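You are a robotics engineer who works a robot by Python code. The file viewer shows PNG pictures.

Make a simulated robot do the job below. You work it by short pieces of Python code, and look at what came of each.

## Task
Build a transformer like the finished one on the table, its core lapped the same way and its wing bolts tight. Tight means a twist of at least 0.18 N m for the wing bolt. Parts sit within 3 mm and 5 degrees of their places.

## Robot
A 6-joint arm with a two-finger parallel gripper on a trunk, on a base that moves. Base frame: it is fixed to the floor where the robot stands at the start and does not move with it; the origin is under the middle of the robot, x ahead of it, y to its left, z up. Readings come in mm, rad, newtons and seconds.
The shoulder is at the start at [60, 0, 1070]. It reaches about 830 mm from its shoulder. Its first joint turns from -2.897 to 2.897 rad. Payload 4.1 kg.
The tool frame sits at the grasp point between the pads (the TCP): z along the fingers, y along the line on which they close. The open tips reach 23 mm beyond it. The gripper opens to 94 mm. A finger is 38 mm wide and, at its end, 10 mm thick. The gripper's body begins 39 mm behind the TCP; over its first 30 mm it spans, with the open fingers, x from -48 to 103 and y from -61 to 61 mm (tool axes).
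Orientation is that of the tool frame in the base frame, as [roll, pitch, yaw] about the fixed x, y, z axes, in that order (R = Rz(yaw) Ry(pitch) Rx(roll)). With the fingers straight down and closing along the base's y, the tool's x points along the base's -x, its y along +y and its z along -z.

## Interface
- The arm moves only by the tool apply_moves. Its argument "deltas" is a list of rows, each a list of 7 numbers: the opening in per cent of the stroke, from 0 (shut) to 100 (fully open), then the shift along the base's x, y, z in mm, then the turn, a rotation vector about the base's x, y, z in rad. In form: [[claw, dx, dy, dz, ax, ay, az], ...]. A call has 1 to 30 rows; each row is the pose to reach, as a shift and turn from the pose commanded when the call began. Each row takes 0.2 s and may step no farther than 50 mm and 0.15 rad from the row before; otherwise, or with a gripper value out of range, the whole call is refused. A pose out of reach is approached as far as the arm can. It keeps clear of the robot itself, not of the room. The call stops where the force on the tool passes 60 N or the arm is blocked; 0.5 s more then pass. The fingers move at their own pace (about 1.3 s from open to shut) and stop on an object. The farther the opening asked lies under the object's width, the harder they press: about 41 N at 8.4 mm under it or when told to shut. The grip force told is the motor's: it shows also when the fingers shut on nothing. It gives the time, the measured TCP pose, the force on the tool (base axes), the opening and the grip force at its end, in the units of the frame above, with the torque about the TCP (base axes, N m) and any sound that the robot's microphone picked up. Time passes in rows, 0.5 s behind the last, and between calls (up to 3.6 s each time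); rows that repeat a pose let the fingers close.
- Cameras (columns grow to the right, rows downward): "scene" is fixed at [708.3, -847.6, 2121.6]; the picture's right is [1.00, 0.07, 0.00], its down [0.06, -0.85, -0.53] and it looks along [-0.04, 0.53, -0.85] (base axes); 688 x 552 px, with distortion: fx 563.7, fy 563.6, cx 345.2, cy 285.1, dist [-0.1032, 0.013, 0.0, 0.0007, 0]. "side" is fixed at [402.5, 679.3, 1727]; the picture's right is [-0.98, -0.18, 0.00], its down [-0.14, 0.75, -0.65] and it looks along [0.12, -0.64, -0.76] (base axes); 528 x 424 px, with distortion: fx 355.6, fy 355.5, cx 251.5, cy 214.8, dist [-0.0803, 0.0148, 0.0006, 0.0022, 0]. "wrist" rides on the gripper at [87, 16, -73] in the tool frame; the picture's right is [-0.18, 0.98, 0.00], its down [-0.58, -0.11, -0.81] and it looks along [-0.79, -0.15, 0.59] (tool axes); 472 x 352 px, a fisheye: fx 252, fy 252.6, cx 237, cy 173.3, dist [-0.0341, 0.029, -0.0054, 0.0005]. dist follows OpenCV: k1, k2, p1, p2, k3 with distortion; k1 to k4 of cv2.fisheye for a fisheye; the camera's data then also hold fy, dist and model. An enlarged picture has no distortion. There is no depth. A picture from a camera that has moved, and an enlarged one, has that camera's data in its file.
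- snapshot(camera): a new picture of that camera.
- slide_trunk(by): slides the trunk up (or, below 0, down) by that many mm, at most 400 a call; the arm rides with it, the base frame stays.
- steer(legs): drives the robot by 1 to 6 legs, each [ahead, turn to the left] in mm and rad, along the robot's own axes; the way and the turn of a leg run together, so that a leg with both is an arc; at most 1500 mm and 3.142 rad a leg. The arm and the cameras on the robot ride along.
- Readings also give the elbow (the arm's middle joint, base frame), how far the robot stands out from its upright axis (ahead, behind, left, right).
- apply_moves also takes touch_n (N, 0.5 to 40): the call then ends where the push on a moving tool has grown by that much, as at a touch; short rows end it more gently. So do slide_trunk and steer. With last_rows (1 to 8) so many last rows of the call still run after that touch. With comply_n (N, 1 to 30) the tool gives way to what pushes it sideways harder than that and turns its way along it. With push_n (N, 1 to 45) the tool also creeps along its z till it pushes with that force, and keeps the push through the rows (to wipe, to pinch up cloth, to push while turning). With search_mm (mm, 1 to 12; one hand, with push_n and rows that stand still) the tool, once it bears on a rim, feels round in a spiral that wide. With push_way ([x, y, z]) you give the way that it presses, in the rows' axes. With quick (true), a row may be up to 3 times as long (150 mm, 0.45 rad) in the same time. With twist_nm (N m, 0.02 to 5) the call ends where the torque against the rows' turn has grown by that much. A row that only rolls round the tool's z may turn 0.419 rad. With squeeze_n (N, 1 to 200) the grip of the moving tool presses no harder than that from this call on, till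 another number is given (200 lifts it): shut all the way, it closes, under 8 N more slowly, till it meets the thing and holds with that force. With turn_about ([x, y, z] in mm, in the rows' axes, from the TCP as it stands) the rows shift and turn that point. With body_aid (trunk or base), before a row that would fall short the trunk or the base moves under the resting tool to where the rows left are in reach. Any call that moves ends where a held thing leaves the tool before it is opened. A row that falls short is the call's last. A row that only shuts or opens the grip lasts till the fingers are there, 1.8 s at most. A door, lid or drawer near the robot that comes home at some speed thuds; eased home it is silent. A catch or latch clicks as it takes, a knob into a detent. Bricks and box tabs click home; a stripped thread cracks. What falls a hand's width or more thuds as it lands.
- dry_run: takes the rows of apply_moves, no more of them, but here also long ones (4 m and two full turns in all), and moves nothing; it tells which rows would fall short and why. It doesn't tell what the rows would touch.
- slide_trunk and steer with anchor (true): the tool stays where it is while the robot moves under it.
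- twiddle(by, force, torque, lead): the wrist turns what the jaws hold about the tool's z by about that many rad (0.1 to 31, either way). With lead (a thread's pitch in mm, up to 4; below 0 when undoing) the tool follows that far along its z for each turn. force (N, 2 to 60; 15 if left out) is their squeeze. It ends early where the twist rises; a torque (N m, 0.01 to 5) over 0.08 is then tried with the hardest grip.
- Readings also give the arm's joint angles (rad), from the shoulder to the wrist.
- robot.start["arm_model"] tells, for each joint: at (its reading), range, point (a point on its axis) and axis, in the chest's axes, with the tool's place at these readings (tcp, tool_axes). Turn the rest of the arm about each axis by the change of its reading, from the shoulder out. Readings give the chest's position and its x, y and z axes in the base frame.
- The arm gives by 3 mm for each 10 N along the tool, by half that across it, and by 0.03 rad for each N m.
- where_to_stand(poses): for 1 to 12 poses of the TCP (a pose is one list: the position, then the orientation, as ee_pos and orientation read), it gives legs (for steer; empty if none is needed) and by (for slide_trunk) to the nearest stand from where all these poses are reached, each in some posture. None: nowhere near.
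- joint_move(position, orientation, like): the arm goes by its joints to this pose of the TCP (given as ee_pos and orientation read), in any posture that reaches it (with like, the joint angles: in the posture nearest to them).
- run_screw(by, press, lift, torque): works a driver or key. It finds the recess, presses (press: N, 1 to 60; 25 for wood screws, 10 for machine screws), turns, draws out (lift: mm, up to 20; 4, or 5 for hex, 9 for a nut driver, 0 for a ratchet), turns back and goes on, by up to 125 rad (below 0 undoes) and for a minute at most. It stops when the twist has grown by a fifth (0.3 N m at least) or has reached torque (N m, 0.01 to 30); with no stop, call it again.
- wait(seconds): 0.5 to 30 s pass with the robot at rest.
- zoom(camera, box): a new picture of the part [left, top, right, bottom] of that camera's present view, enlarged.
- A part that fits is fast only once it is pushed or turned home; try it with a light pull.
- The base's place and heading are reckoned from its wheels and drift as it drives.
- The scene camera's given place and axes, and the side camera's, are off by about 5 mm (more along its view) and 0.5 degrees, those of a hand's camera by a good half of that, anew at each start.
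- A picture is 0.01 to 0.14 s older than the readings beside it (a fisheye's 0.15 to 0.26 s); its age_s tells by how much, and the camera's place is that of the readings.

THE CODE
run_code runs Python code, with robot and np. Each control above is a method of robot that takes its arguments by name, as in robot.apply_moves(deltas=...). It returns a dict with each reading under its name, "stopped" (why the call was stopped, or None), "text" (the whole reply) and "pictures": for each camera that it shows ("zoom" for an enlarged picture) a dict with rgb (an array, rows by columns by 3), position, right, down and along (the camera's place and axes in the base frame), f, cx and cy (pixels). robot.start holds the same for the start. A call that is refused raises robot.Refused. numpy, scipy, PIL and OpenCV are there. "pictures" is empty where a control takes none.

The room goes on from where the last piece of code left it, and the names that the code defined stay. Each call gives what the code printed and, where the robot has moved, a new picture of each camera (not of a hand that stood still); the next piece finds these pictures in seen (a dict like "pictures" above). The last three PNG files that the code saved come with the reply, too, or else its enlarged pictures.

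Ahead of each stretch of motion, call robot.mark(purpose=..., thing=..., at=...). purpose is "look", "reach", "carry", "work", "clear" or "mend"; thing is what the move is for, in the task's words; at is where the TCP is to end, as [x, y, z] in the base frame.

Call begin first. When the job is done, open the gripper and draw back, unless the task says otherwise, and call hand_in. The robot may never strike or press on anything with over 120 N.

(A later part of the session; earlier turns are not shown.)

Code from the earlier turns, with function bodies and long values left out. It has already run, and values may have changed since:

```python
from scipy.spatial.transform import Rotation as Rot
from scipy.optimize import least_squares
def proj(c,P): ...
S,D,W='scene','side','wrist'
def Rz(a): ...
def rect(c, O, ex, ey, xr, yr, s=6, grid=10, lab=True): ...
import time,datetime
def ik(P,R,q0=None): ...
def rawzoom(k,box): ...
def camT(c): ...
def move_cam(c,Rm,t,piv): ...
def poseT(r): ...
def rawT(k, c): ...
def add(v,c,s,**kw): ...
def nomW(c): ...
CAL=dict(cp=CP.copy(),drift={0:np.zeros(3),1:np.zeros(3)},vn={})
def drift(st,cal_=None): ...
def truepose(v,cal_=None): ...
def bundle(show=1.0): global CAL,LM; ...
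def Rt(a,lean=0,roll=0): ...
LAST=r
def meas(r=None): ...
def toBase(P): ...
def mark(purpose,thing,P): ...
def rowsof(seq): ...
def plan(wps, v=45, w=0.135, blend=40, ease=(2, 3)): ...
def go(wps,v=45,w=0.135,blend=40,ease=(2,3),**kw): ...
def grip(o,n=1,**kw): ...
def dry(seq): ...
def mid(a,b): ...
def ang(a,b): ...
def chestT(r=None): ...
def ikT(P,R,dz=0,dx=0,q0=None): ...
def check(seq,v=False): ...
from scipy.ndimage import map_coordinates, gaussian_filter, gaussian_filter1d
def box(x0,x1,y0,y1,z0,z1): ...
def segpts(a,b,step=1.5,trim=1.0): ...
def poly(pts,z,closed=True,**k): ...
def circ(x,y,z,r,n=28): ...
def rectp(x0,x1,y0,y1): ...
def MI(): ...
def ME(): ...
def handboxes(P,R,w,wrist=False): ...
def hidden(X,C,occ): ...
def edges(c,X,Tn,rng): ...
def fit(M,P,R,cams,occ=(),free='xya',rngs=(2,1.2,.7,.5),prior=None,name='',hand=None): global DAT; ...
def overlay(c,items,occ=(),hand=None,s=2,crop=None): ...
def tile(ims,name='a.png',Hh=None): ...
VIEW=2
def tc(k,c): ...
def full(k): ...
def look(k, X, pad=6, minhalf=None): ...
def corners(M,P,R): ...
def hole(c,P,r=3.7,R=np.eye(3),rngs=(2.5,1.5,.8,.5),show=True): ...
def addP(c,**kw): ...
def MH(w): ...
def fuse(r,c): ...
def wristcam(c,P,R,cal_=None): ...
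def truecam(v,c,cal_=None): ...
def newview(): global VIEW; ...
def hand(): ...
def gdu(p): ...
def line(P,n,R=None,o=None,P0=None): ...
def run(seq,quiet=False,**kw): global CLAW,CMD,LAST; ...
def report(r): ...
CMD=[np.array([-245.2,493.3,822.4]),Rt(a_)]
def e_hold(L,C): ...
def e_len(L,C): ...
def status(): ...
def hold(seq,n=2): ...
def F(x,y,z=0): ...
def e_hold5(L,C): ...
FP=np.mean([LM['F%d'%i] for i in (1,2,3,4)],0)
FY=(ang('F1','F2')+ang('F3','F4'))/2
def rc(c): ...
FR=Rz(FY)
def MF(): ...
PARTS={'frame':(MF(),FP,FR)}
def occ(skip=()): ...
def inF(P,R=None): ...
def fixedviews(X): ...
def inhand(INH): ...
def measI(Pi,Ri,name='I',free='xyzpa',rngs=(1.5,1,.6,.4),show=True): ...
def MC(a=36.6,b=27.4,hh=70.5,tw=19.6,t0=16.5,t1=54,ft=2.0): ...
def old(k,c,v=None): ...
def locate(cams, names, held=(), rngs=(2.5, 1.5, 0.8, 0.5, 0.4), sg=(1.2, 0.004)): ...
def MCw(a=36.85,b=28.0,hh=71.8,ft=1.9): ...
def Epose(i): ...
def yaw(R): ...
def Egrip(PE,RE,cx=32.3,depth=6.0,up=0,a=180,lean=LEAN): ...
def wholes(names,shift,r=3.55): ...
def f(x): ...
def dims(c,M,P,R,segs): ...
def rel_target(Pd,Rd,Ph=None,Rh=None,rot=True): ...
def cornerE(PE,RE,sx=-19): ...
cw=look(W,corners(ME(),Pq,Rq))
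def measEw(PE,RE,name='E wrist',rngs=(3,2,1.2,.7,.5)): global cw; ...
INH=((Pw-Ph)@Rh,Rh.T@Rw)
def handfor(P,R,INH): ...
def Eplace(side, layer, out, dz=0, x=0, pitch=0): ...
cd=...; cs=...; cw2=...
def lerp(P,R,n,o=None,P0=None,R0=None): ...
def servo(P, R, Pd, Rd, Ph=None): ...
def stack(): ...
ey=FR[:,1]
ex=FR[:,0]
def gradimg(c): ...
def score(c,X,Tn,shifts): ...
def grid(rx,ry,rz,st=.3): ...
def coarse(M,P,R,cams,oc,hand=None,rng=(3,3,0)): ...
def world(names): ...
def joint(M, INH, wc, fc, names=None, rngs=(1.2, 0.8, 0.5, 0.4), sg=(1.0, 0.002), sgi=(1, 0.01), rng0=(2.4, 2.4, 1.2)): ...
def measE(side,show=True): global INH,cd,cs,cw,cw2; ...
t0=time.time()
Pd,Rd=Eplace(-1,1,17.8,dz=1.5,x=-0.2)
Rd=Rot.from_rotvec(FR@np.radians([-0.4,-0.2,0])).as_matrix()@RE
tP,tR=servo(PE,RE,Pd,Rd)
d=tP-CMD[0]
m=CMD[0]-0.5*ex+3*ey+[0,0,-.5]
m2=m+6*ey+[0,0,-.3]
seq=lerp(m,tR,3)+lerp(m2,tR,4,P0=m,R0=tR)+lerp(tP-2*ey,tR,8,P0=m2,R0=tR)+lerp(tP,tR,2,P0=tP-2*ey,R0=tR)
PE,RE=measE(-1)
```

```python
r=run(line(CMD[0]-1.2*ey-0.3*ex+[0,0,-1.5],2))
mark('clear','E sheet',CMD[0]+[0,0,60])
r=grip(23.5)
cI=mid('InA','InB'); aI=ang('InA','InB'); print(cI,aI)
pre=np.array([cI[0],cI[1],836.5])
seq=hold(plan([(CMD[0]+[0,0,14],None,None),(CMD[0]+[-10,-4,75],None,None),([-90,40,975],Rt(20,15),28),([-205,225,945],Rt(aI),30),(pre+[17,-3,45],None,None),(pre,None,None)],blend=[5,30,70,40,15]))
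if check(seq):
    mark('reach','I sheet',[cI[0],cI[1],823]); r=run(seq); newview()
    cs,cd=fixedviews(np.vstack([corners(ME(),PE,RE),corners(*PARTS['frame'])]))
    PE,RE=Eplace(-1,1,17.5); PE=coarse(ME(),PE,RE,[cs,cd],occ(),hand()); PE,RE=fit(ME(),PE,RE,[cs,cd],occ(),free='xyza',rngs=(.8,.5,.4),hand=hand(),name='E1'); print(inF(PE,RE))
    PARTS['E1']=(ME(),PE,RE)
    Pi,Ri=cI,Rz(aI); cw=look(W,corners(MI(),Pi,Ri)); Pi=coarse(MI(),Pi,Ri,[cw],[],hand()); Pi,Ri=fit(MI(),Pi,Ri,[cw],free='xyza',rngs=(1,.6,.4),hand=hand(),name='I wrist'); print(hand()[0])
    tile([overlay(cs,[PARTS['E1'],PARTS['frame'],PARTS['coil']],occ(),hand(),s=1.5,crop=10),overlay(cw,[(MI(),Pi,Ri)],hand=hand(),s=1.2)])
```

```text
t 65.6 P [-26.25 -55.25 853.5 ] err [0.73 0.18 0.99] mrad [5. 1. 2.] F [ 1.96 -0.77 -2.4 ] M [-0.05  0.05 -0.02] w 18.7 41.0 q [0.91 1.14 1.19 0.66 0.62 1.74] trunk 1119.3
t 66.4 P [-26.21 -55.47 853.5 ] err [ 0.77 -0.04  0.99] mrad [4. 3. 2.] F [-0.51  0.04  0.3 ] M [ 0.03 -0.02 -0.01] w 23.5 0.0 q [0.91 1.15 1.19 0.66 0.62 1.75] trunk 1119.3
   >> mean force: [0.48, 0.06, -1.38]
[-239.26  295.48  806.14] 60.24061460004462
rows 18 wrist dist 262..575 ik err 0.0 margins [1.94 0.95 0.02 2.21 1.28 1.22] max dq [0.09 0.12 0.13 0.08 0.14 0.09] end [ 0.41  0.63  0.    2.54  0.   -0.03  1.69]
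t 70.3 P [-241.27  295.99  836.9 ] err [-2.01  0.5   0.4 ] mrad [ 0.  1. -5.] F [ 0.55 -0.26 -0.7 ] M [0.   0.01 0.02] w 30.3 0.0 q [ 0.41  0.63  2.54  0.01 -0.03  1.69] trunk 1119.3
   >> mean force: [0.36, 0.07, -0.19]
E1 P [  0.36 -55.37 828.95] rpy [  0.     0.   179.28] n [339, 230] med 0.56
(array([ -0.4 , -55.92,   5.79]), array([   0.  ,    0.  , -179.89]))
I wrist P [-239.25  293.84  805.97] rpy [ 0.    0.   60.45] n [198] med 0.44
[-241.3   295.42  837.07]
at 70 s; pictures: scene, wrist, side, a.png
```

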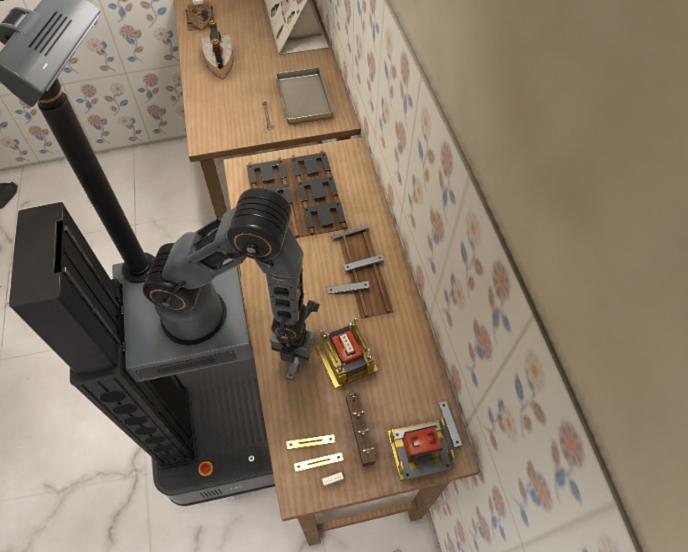

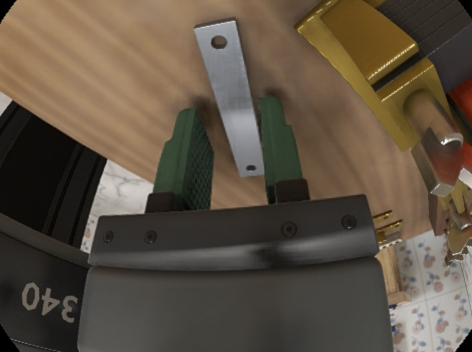

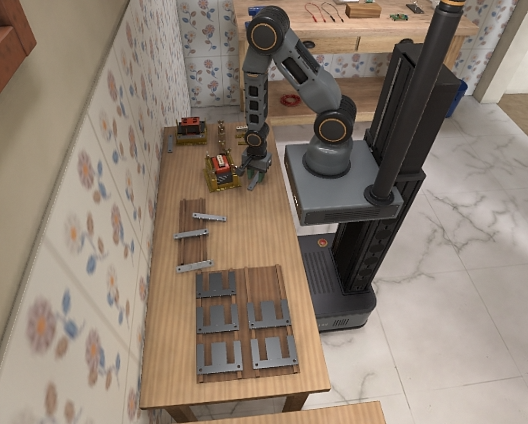

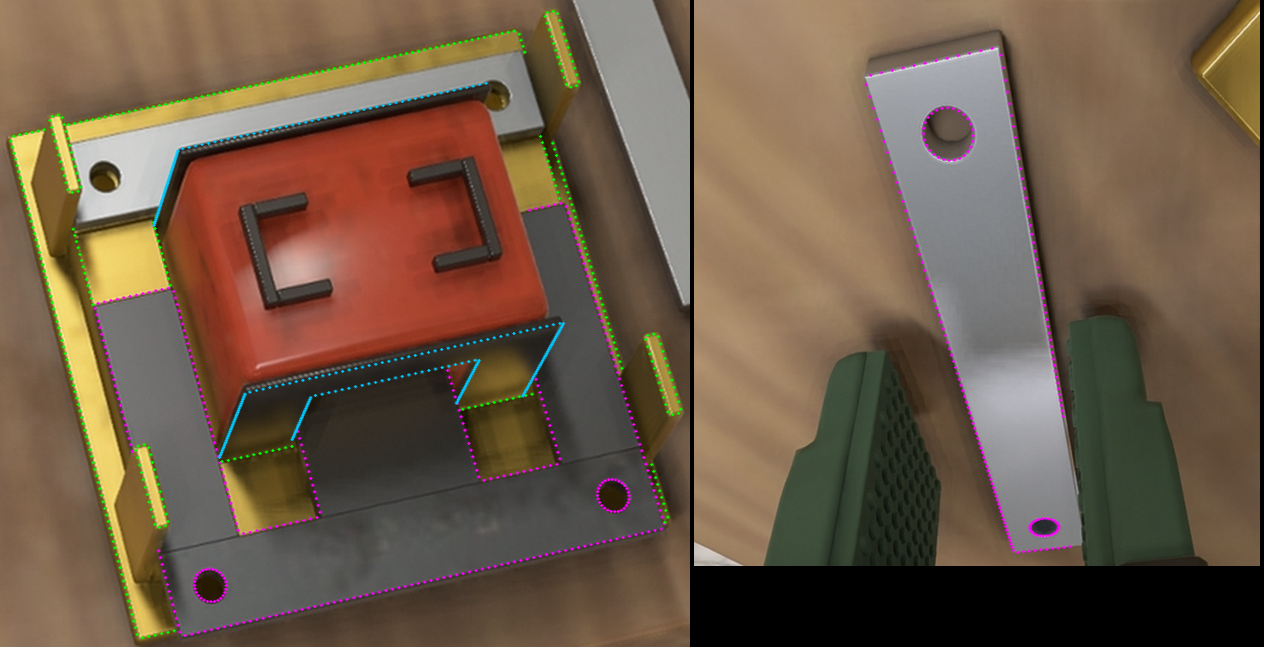

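```python
def pickI(Pi,Ri,a,along=0,w=13):
    global INH
    Ph,Rh=truepose(VIEW); g=CMD[0]+(Pi+Ri@[along,0,0]+Ri[:,2]*17.2-Ph); R=Rz(((yaw(Ri)+a-yaw(Rh))+180)%360-180)@CMD[1]
    m=g+Ri[:,2]*4
    r=run(lerp(m,R,2,o=28)+lerp(g,R,3,P0=m,R0=R,o=28),touch_n=3)
    grip(w)
    INH=(np.array([-along*np.cos(np.radians(a)),0,17.2]),Rt(0).T)
pickI(Pi,Ri,0)
tg=F(0,-59,0)*[1,1,0]+[-66,0,940]
seq=plan([(CMD[0]+[2,-1,13],None,None),([-205,245,900],Rt(75),None),([-190,170,960],Rt(110),None),(tg,Rt(180+FY),None)],blend=[6,25,60],ease=(2,2))
if check(seq):
    mark('carry','I sheet',F(0,-56,29)); r=run(seq)
    P0_,R0_=poseT(LAST); h0=LAST['robot x, y, heading']
    r=robot.steer(legs=[[66,0]]); LAST=r; print(r['text'],h0)
```

```text
t 71.6 P [-237.43  294.48  822.8 ] err [-0.23  0.57  0.19] mrad [-0. -0.  1.] F [-0.3  -0.33  0.6 ] M [-0.01 -0.04  0.02] w 28.1 0.1 q [ 0.41  0.69  2.51  0.01 -0.06  1.67] trunk 1119.3
t 72.2 P [-237.43  294.48  822.8 ] err [-0.23  0.57  0.19] mrad [1. 1. 1.] F [ 0.05 -0.54  0.1 ] M [0.02 0.01 0.01] w 18.4 24.2 q [ 0.41  0.69  2.51  0.   -0.06  1.68] trunk 1119.3
   >> mean force: [-0.19, 0.0, 0.46]
rows 18 wrist dist 268..597 ik err 0.0 margins [2.   1.03 0.04 2.86 0.95 1.33] max dq [0.05 0.1  0.16 0.01 0.15 0.18] end [ 0.86  1.02  0.    1.06  0.    1.06 -0.83]
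t 76.2 P [-64.64 -58.97 940.6 ] err [ 0.63 -0.51  0.6 ] mrad [ 1. -6.  3.] F [ 1.11 -0.11 -1.5 ] M [-0.03  0.01 -0.02] w 18.4 23.6 q [ 0.86  1.03  1.05  0.    1.06 -0.84] trunk 1119.3
time_s: 77.5
ee_pos: [883.9, -530.8, 940.9]
orientation: [3.141, 0.003, -2.876]
contact_force: [0.2, 0.5, -1.2]
torque: [0.0, -0.01, 0.0]
width: 18.4
grasp_force: 23.8
joint angles: [0.859, 1.025, 0.0, 1.058, 0.003, 1.058, -0.838]
elbow: [618.0, -363.6, 1254.5]
trunk travel left (down, up): [-550.0, 40.0]
robot x, y, heading: [321.5, -227.0, 0.289]
stands out: [504.0, 261.0, 270.0, 507.0]
chest position: [322.2, -227.7, 1120.6]
chest axes: [[0.9586, 0.2847, -0.0005], [-0.2847, 0.9586, 0.0001], [0.0005, 0.0, 1.0]] [261.2, -245.8, 0.286]
at 77 s; pictures: scene, wrist, side
```

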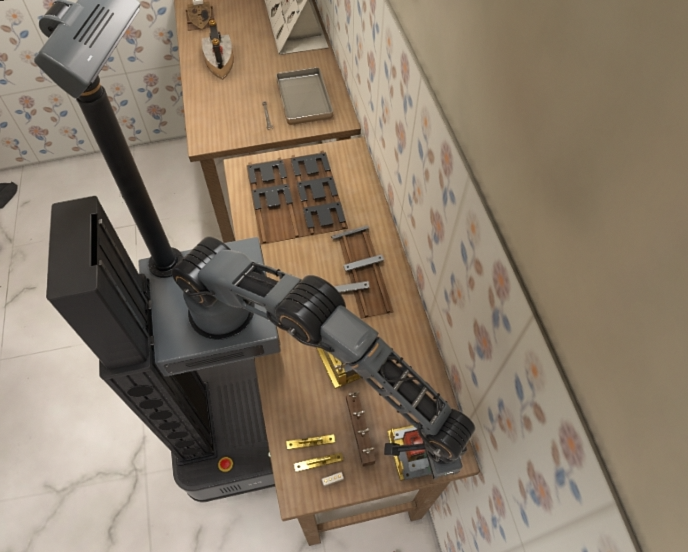

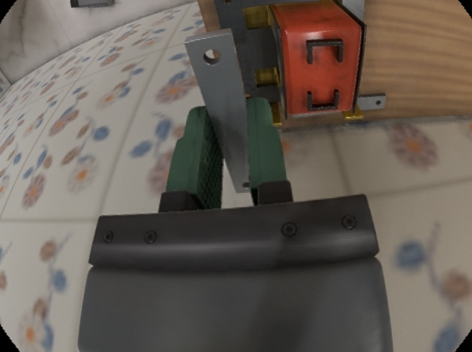

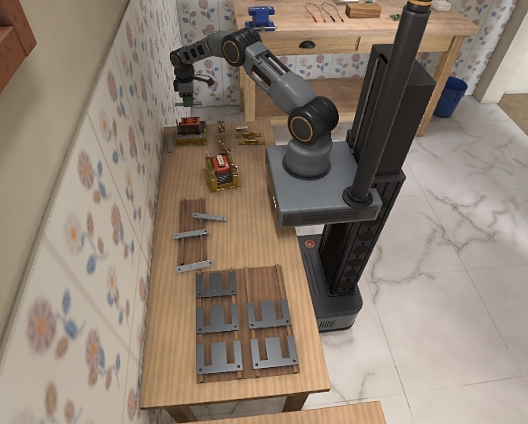

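```python
STAND=2; CAL['drift'][2]=CAL['drift'][1].copy()
CMD[0]=CMD[0]+Rz(0.6)@[65.5,0,0]
newview()
def measH(M,show=True,extra=(),rng0=(2.4,2.4,1.2),sgi=(1,.006),names=None,wpts=None):
    global cs,cd,cw,cw2,INH
    P,R=inhand(INH); X=corners(M,P,R)
    cs,cd=fixedviews(np.vstack([X,F(-60,-45,30),F(60,45,30),F(-60,45,30),F(60,-45,30)]))
    cw=look(W,X); cw2=look(W,wpts if wpts is not None else [F(-58,-55,10),F(-58,55,10),F(50,-45,10),F(50,45,10)])
    for c in (cw,cw2): c.update(wristcam({},*truepose(VIEW)))
    # in-hand pose first, from the wrist alone
    P=coarse(M,P,R,[cw],[],hand(),rng=(2.4,.9,.9)); Ph,Rh=truepose(VIEW); INH=((P-Ph)@Rh,INH[1])
    P,R,INH=joint(M,INH,[cw,cw2],[cs,cd],sgi=sgi,rng0=rng0,names=names)
    print('   in frame',*inF(P,R),'INH',INH[0])
    if show:
        its=[(M,P,R),PARTS['frame']]+[PARTS[n] for n in extra]
        tile([overlay(cs,its,occ(),hand(),s=1.2,crop=10),overlay(cd,its,occ(),hand(),s=1.2,crop=10),overlay(cw2,its,occ(),hand(),s=1.2)])
    return P,R
Pi,Ri=measH(MI(),extra=['E1','coil'],rng0=(3.6,3.6,.9))
```

```text
hand-cmd [ 0.09 -0.81  1.42] [-0. -5.  1.] corr [-1.84 -1.23  0.36] [ 0. -2. -0.] inhand [-0.86 -0.24  1.  ] [ 1. -1.  0.] n [122, 253, 37, 778, 79, 167] med 0.58
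   in frame [  0.83 -59.07 100.37] [   0.08    0.36 -179.94] INH [-1.15  0.06 17.9 ]
at 77 s; pictures: a.png
```

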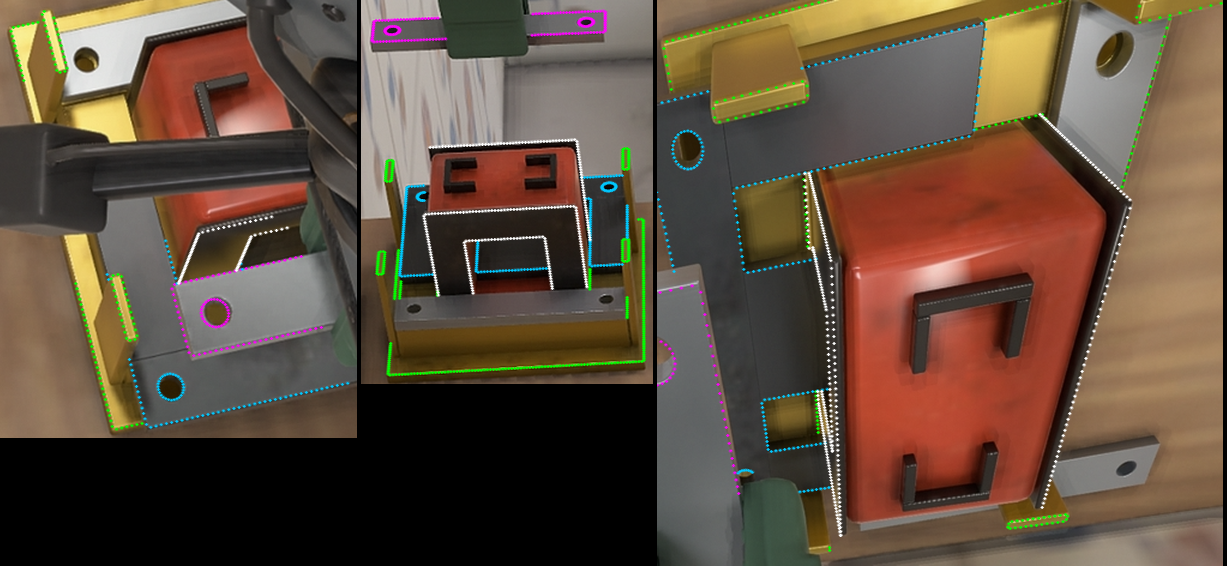

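```python
CAL['drift'][2][:2]+=[-1.2,-0.8]; CAL['vn'][VIEW][:2]-=[-1.2,-0.8]
def Iplace(side,layer,out,dz=0,x=0,flip=True): return F(x,side*(38.3+out),6.0*layer+dz),FR@Rz(180 if flip else 0)
Pd,Rd=Iplace(-1,2,20.7,dz=2.0,x=-0.3); Rd=Rz(yaw(Rd)-yaw(Ri))@Ri
tP,tR=servo(Pi,Ri,Pd,Rd)
seq=hold(plan([(tP+[0,0,20],tR,None),(tP,None,None)],v=30,blend=10,ease=(1,4)))
if check(seq):
    r=run(seq); newview(); Pi,Ri=measH(MI(),extra=['E1'],sgi=(.5,.004),wpts=[F(-60,-70,10),F(-60,-10,10),F(50,-70,10),F(0,-20,50)],names=['frame','E1','I1'])
```

```text
rows 8 wrist dist 596..602 ik err 0.0 margins [2.   0.87 0.99 2.86 0.98 2.17] max dq [0.   0.04 0.01 0.   0.04 0.01] end [ 0.86  1.19  0.    1.02  0.    0.93 -0.83]
t 79.1 P [  0.57 -57.7  854.9 ] err [ 1.48 -0.02  1.27] mrad [ 1. -3.  3.] F [-0.45  0.96 -0.8 ] M [-0.02 -0.03  0.01] w 18.4 24.7 q [ 0.86  1.19  1.01  0.    0.94 -0.84] trunk 1120.5
   >> mean force: [0.1, -0.69, -0.82]
hand-cmd [ 1.96 -0.85  1.47] [ 0. -4.  2.] corr [ 0.08 -0.66  0.12] [-1.  0. -1.] inhand [ 0.07  0.15 -0.44] [ 0. -0. -2.] n [122, 103, 115, 147, 86, 122] med 0.4
   in frame [  0.87 -58.86  14.78] [   0.05    0.33 -179.85] INH [-0.48  0.2  17.17]
at 79 s; pictures: scene, wrist, side, a.png
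```

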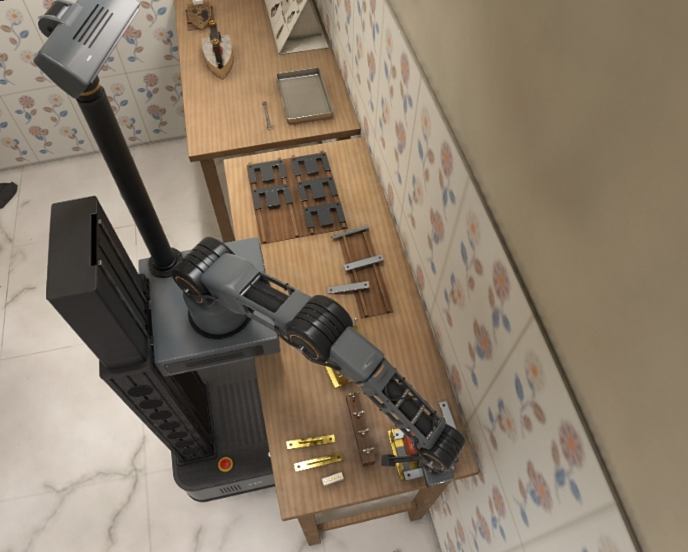

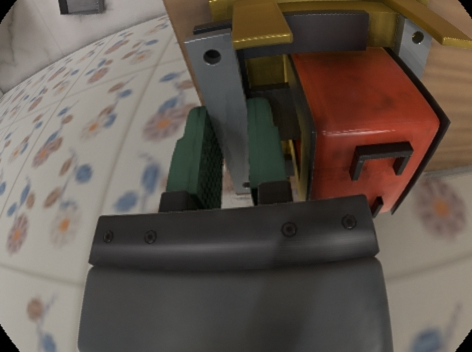

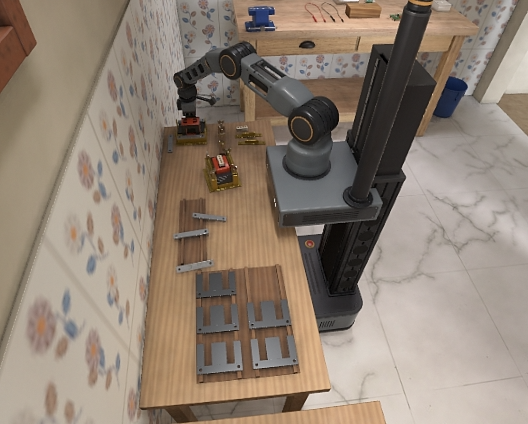

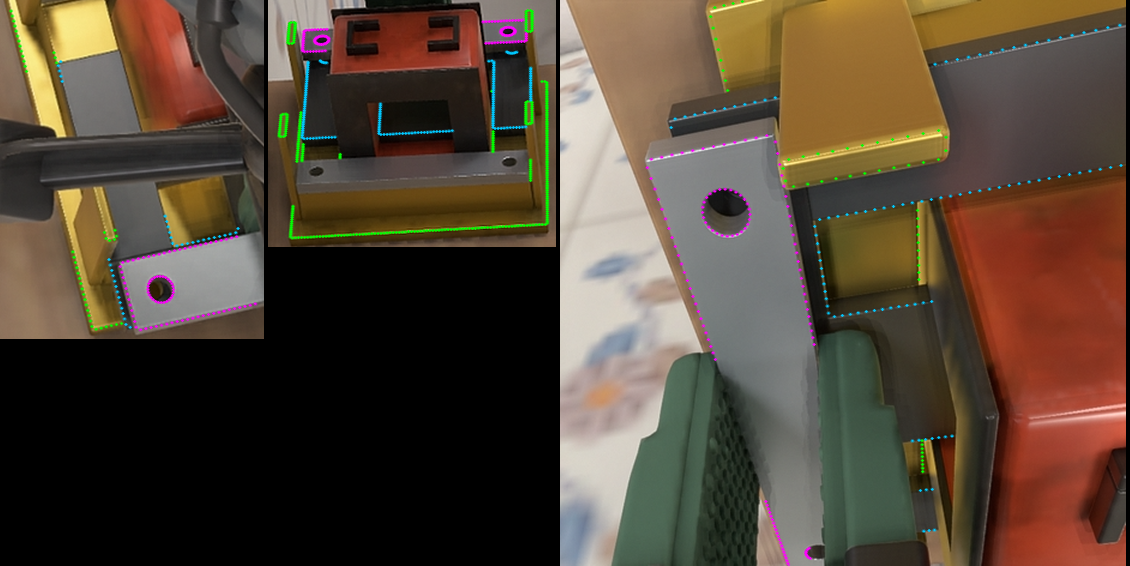

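```python
Pd,Rd=Iplace(-1,2,17.7,dz=0.5,x=-0.1); Rd=Rz(yaw(Rd)-yaw(Ri))@Ri
tP,tR=servo(Pi,Ri,Pd,Rd); d=inF(FP+tP-CMD[0]); print(d)
m=CMD[0]+ex*d[0]+ey*0.6+[0,0,d[2]*.4]
r=run(hold(lerp(m,tR,2)+lerp(tP,tR,3,P0=m,R0=tR)),touch_n=2); newview()
Pi,Ri=measH(MI(),extra=['E1'],sgi=(.5,.004),wpts=[F(-60,-70,10),F(-60,-10,10),F(50,-70,10),F(0,-20,50)],names=['frame','E1','I1'],show=False); tile([overlay(cw2,[(MI(),Pi,Ri),PARTS['frame'],PARTS['E1']],occ(),hand(),s=1)])
```

```text
[-0.98  2.86 -2.28]
t 81.0 P [ -2.82 -57.57 852.9 ] err [-0.98 -2.76  1.55] mrad [ 2. -3.  7.] F [ 0.74 -1.04  0.2 ] M [-0.03  0.04  0.03] w 18.4 24.2 q [ 0.86  1.19  1.02  0.    0.93 -0.84] trunk 1120.5
   >> mean force: [-0.61, -2.03, -0.77]
   >> stopped in row 7: the force on the tool changed by as much as was asked; the commanded pose now lies on the row's line, as far along as the tool got
STOPPED, cmd [ -1.85 -54.81 851.35]
hand-cmd [ 0.83 -1.94  1.14] [ 1. -3.  6.] corr [ 1.16  0.56 -1.14] [ 0. -0.  0.] inhand [-0.04 -0.07  0.14] [ 0. -1. -0.] n [115, 89, 115, 123, 82, 100] med 0.38
   in frame [ -1.2  -57.17  12.02] [   0.07    0.32 -179.74] INH [-0.53  0.13 17.31]
at 81 s; pictures: scene, wrist, side, a.png
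```

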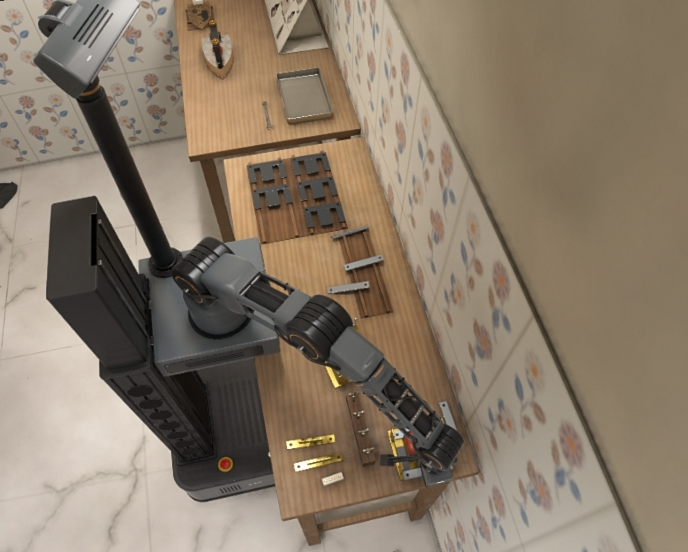

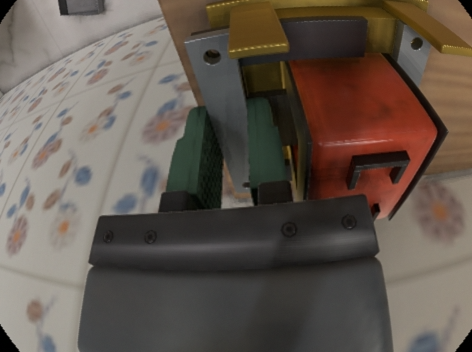

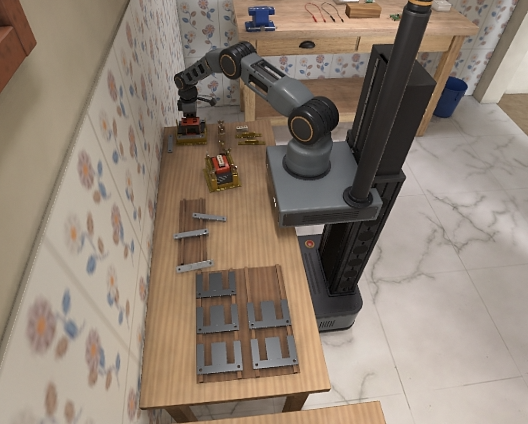

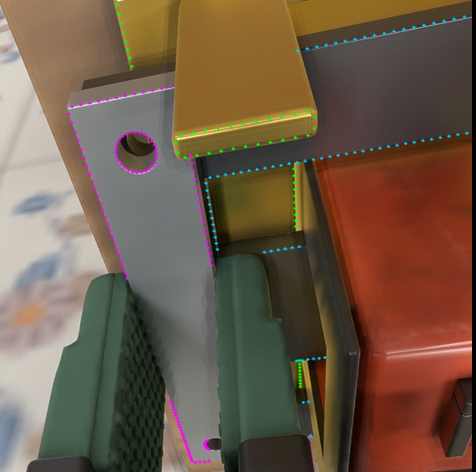

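```python
p=CMD[0].copy(); R=Rz(-0.2)@CMD[1]
m=p+1.0*ex-0.2*ey+[0,0,.4]
r=run(hold(lerp(m,R,2)+lerp(m+1.2*ey,R,3,P0=m,R0=R)),touch_n=3); newview()
WP=[F(-60,-70,10),F(-60,-10,10),F(50,-70,10),F(0,-20,50)]
Pi,Ri=measH(MI(),sgi=(.5,.004),wpts=WP,names=['frame','E1','I1'],show=False); tile([overlay(cw2,[(MI(),Pi,Ri),PARTS['frame'],PARTS['E1']],occ(),hand(),s=1)])
```

```text
t 82.6 P [  0.16 -56.96 852.8 ] err [ 0.99 -3.14  1.05] mrad [-1. -4.  8.] F [-0.84  0.34 -0.4 ] M [ 0.02  0.02 -0.03] w 18.4 24.6 q [ 0.86  1.19  1.03  0.    0.93 -0.84] trunk 1120.5
   >> mean force: [0.11, 0.05, -1.3]
hand-cmd [ 1.03 -1.99  1.44] [ 1. -4.  8.] corr [ 0.45  0.57 -0.44] [ 0. -0. -1.] inhand [0.05 0.04 0.2 ] [0. 1. 0.] n [116, 91, 111, 126, 82, 104] med 0.42
   in frame [ -0.02 -56.18  12.83] [   0.08    0.35 -179.85] INH [-0.48  0.17 17.21]
at 83 s; pictures: scene, wrist, side, a.png
```

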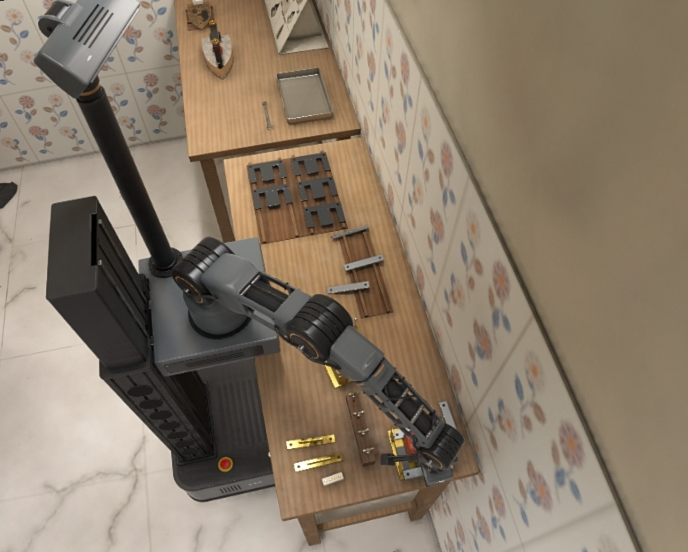

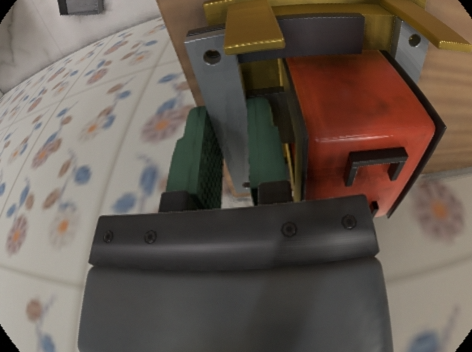

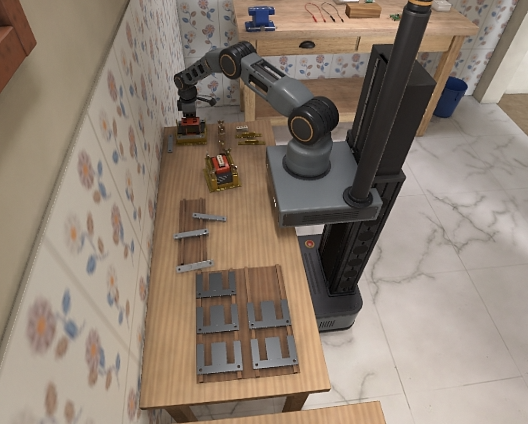

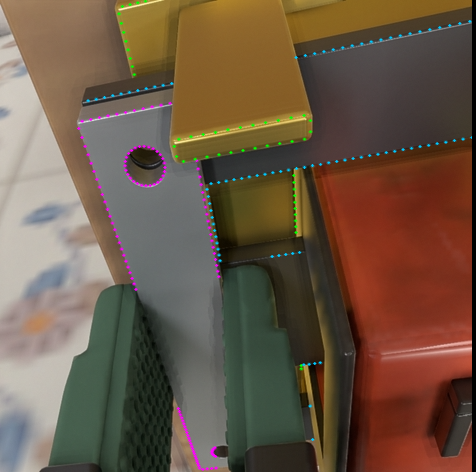

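```python
Ph,Rh=truepose(VIEW); OFF=Ph-CMD[0]; print(OFF)
run(line(CMD[0]+[0,0,-0.6],1),quiet=True)
grip(23.5,quiet=True)
def pushpose(side,edge,ztip,x=0): return F(x,side*(edge+10),ztip+23)-OFF
a=pushpose(-1,68.5,-4); b=pushpose(-1,49.7,-4); p=CMD[0].copy()
mark('work','E sheet and I sheet',F(0,-57.7,19))
seq=plan([(p+[0,0,11],None,23.5),(np.r_[a[:2],p[2]+11]-2*ey,None,0),(a-2*ey,None,0)],v=12,blend=[3,4],ease=(1,1))
seq=[(P,R,(23.5 if P[2]<p[2]+8 and i<3 else o)) for i,(P,R,o) in enumerate(seq)]
for s_ in seq: print(inF(s_[0]+OFF),round(s_[2],1),end=' | ')
r=run(seq)
seq=line(a+2*ey,2)+line(b-2*ey,5,P0=a+2*ey)+line(b,3,P0=b-2*ey)
r=run(hold(seq),touch_n=6); newview()
def meas2(nE,nI,PE,RE,Pi,Ri,side,wp=None,show=True):
    # an E and the I on its back, both lying in the frame
    global cs,cd,cw2
    cs,cd=fixedviews(corners(*PARTS['frame'])); cams=[cs,cd]
    PARTS[nE]=(ME(),PE,RE)
    if nI: PARTS[nI]=(MI(),Pi,Ri)
    if wp is not None:
        cw2=look(W,wp); locate([cw2],['frame'],rngs=(2.5,1.5,.8,.5),sg=(1.2,.0015)); cams.append(cw2)
    for n in ([nI] if nI else [])+[nE]:
        M,P,R=PARTS[n]; P=coarse(M,P,R,cams,occ([n]),hand(),rng=(1.5,2.4,0)); P,R=fit(M,P,R,cams,occ([n]),free='xya',rngs=(.7,.5,.4),hand=hand(),name=n); PARTS[n]=(M,P,R); print('   in frame',*inF(P,R))
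    its=[PARTS[n] for n in ([nI] if nI else [])+[nE,'frame']]
    if show: tile([overlay(c,its,occ(),hand(),s=1.25,crop=10) for c in cams])
meas2('E1','I2',*Eplace(-1,1,2,dz=-.1),*Iplace(-1,2,2),-1,wp=[F(-62,-60,10),F(-62,20,10),F(50,-60,10),F(0,-20,50)])
```

```text
[ 1.03 -1.99  1.44]
[ -0.56 -56.36  34.83] 23.5 | [ -0.42 -62.68  40.44] 17.4 | [ -0.16 -73.46  40.44] 6.9 | [ -0.   -80.5   35.18] 0.0 | [ -0.   -80.5   24.39] 0.0 | [ -0.  -80.5  19. ] 0 | t 85.6 P [ -1.6  -80.27 841.2 ] err [-0.99 -2.31  0.49] mrad [-1. -4.  8.] F [-0.04  0.95  0.1 ] M [0.01 0.03 0.  ] w 0.0 29.9 q [ 0.88  1.29  0.86  0.    0.99 -0.86] trunk 1120.5
t 88.2 P [ -0.31 -60.05 841.8 ] err [ 0.01 -2.89  1.09] mrad [-1. -4.  8.] F [-0.67 -0.54  0.6 ] M [-0.02 -0.02 -0.01] w 0.0 29.7 q [ 0.86  1.23  0.99  0.    0.93 -0.84] trunk 1120.5
   >> mean force: [0.31, -0.54, -0.47]
hand [  0.91 -59.68 840.54] inF [  0.21 -60.22  17.39] corr [ 1.62  0.58 -2.11] [ 0.  14.2 -8.9] vs cmd [ 1.23 -2.52 -0.16] [-0.4 10.7 -0.2] n [162] med 0.7
I2 P [  0.93 -40.69 835.15] rpy [  0.     0.   178.82] n [34, 110, 93] med 0.44
   in frame [ -0.05 -41.23  12.  ] [  0.     0.   179.65]
E1 P [  0.9  -40.03 829.08] rpy [  0.     0.   179.14] n [6, 188, 92] med 0.53
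   in frame [ -0.09 -40.57   5.93] [  0.     0.   179.97]
at 88 s; pictures: scene, wrist, side, a.png
```

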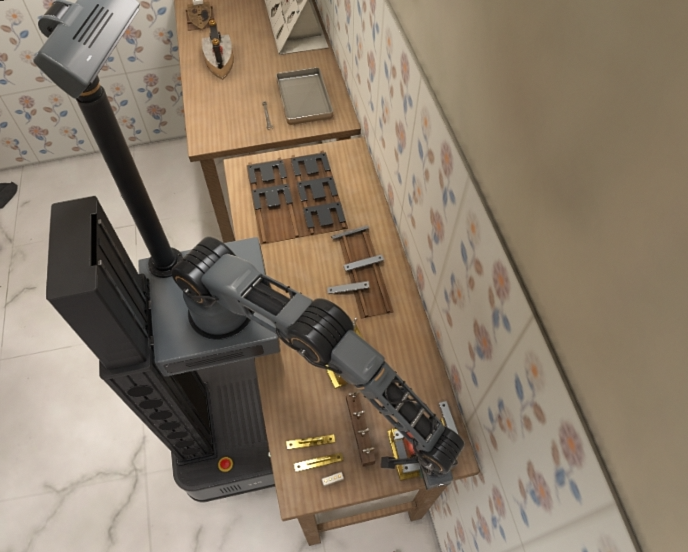

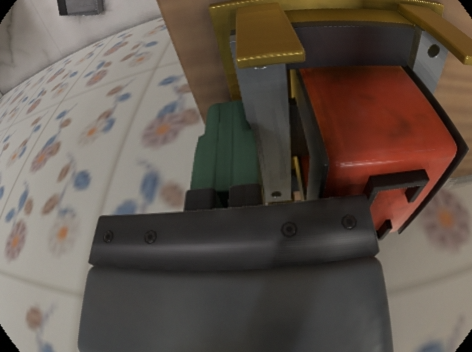

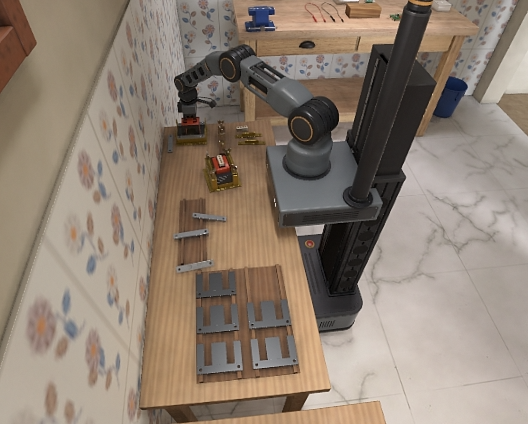

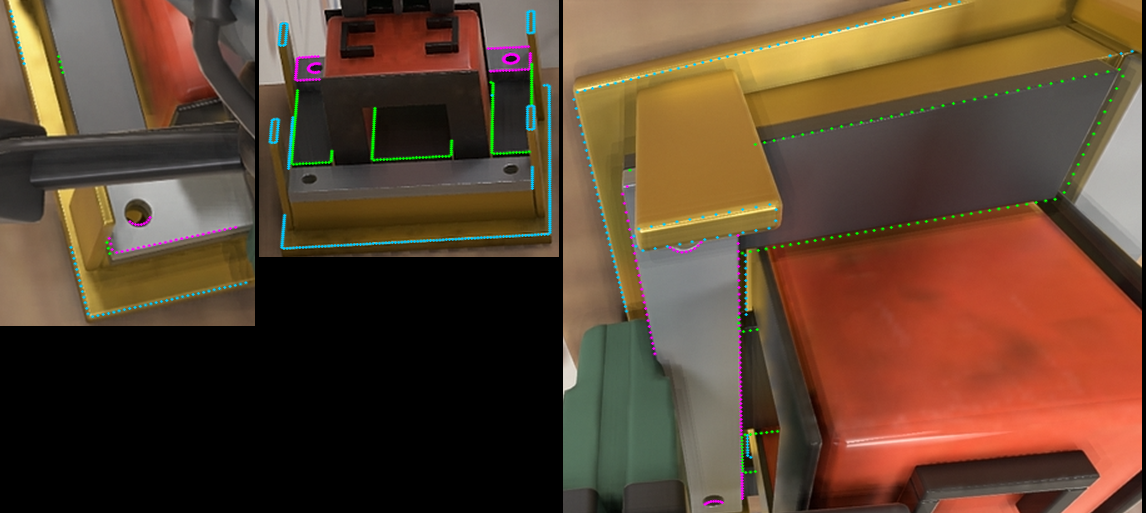

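```python
r=run(hold(line(CMD[0]+3.2*ey,6)),touch_n=5); newview()
def meas2(nE,nI,PE,RE,Pi,Ri,show=True,more=()):
    global cs,cd
    cs,cd=fixedviews(corners(*PARTS['frame'])); cams=[cs,cd]
    PARTS[nE]=(ME(),PE,RE)
    if nI: PARTS[nI]=(MI(),Pi,Ri)
    for n in ([nI] if nI else [])+[nE]+list(more):
        M,P,R=PARTS[n]; P=coarse(M,P,R,cams,occ([n]),hand(),rng=(1.2,1.8,0)); P,R=fit(M,P,R,cams,occ([n]),free='xya',rngs=(.7,.5,.4),hand=hand(),name=n); PARTS[n]=(M,P,R); print('   in frame',*inF(P,R))
    its=[PARTS[n] for n in ([nI] if nI else [])+[nE]+list(more)]
    if show: tile([overlay(c,its,occ(),hand(),s=1.6,crop=25) for c in cams])
meas2('E1','I2',*Eplace(-1,1,0,dz=-.1),*Iplace(-1,2,0),more=['I1'])
```

```text
t 89.9 P [ -0.63 -58.61 842.8 ] err [-0.34 -3.31  2.09] mrad [ 4. -3. 11.] F [-0.43 -2.58 -1.3 ] M [ 0.05 -0.    0.06] w 0.0 29.8 q [ 0.86  1.22  0.99  0.01  0.92 -0.84] trunk 1120.5
   >> stopped in row 6: the force on the tool changed by as much as was asked; the commanded pose now lies on the row's line, as far along as the tool got
STOPPED, cmd [ -0.29 -55.3  840.71]
I2 P [  1.   -38.92 835.15] rpy [  0.     0.   179.29] n [30, 111] med 0.52
   in frame [ -0.01 -39.47  12.  ] [   0.      0.   -179.88]
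E1 P [  1.03 -36.71 829.08] rpy [  0.     0.   179.32] n [196] med 0.46
   in frame [ -0.01 -37.25   5.93] [   0.      0.   -179.86]
I1 P [  2.41  39.39 829.04] rpy [ 0.    0.   -1.21] n [229] med 0.72
   in frame [ 0.28 38.86  5.89] [ 0.    0.   -0.38]
at 90 s; pictures: scene, wrist, side, a.png
```

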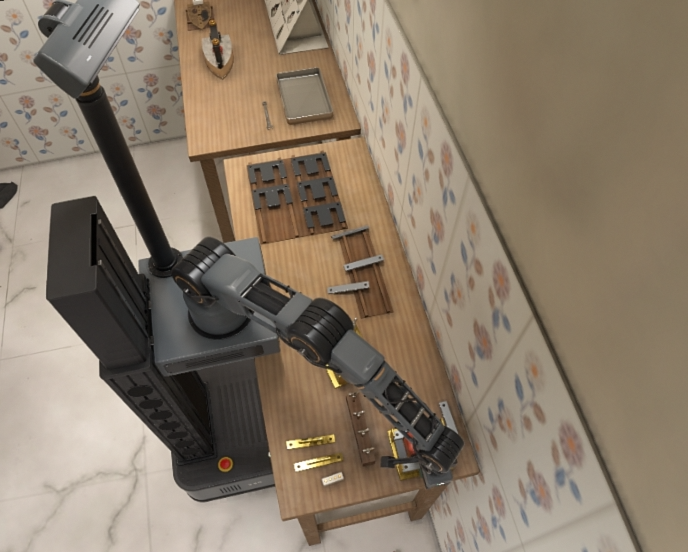

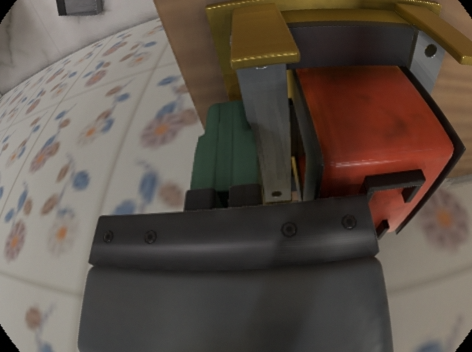

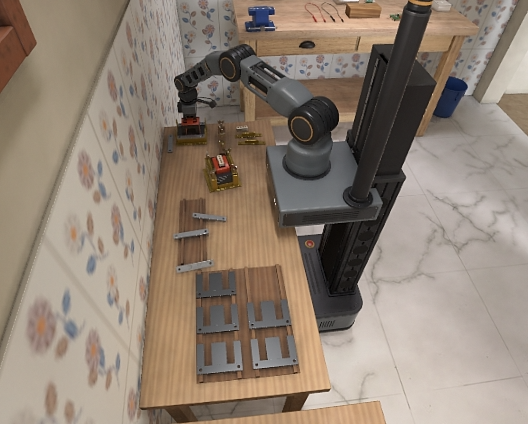

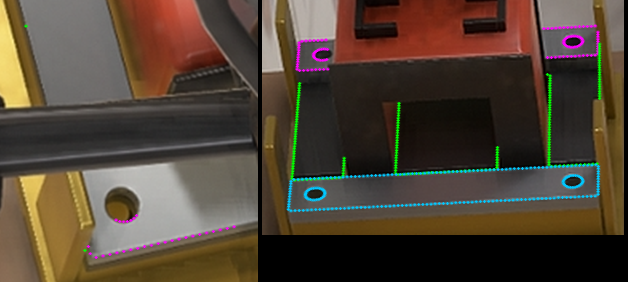

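```python
wa=look(W,[F(-57,-52,0),F(-57,-28,12),F(-20,-52,0),F(-20,-28,12)],pad=8); wb=look(W,[F(-57,20,6),F(-38,40,6)],pad=8); wc_=look(W,[F(57,-50,12),F(20,-28,12)],pad=8)
a=rect(cs,F(0,0,12),ex,ey,(-66,-26),(-62,-26),s=14,grid=2); b=rect(cs,F(0,0,6),ex,ey,(-66,-26),(14,50),s=14,grid=2)
tile([overlay(wa,[],s=1.3),overlay(wb,[],s=1.3),overlay(wc_,[],s=1.3)],'a.png'); tile([a,b,rect(cd,F(0,0,6),ex,ey,(-66,66),(14,50),s=6,grid=2,lab=False)],'b.png')
```

```text
at 90 s; pictures: a.png, b.png
```

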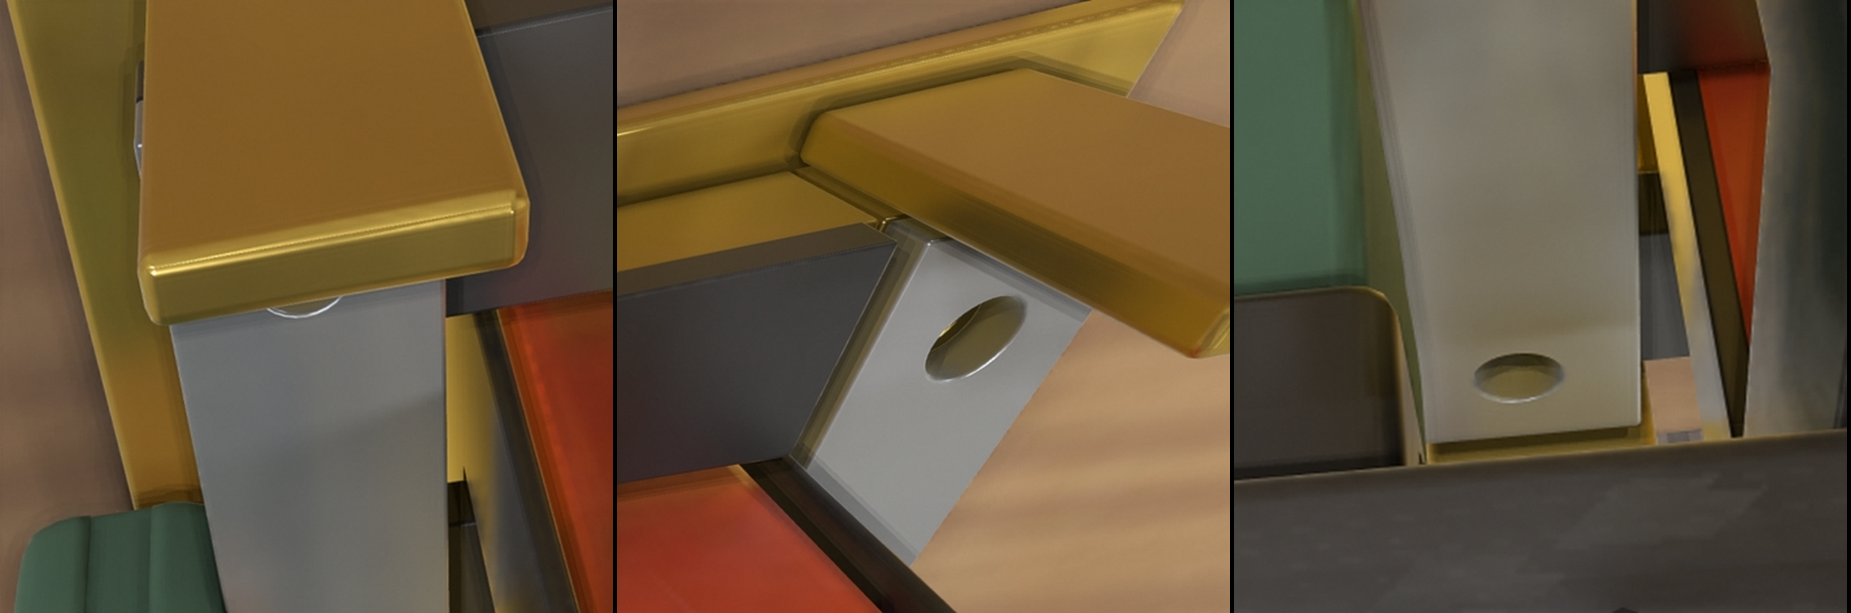

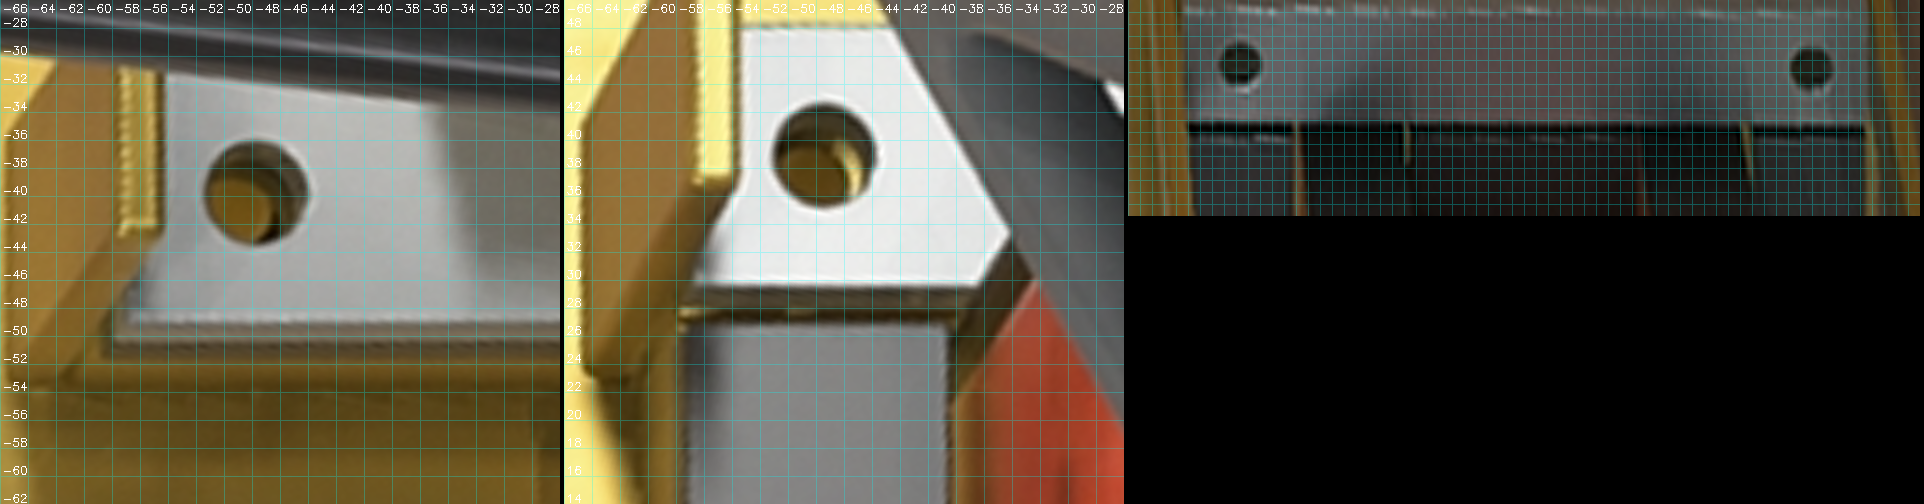

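```python
p=CMD[0].copy(); m=p-2.2*ey+[0,0,3.5]
seq=line(p-2*ey+[0,0,1],1)+line(m,1,P0=p-2*ey+[0,0,1])+line(p+1.05*ey+[0,0,3.5],6,P0=m)
r=run(hold(seq),touch_n=5); newview()
cs,cd=fixedviews(corners(*PARTS['frame']))
a=rect(cs,F(0,0,12),ex,ey,(-66,-26),(-62,-26),s=12,grid=2); b=rect(cs,F(0,0,6),ex,ey,(-66,-26),(14,50),s=12,grid=2)
tile([a,b,rect(cd,F(0,0,12),ex,ey,(-66,66),(-56,-20),s=6,grid=2,lab=False)],'b.png')
print(inF(hole(cs,F(-47.57,-38.8,12),r=3.6,rngs=(1.2,.8,.5))),inF(hole(cd,F(-47.57,-38.8,12),r=3.4,rngs=(1.2,.8,.5))))
```

```text
t 92.1 P [  0.42 -59.32 844.2 ] err [ 0.69 -5.07 -0.01] mrad [-2. -2.  8.] F [ 0.55 -0.99  0.2 ] M [-0.02 -0.    0.07] w 0.0 29.5 q [ 0.86  1.21  1.    0.    0.92 -0.84] trunk 1120.5
   >> mean force: [0.14, -0.78, 0.99]
hole [-46.78 -38.51 835.15] r 3.64 res 0.032
hole [-46.63 -38.14 835.15] r 3.27 res 0.029
[-47.79 -39.74  12.  ] [-47.64 -39.37  12.  ]
at 92 s; pictures: scene, wrist, side, b.png
```

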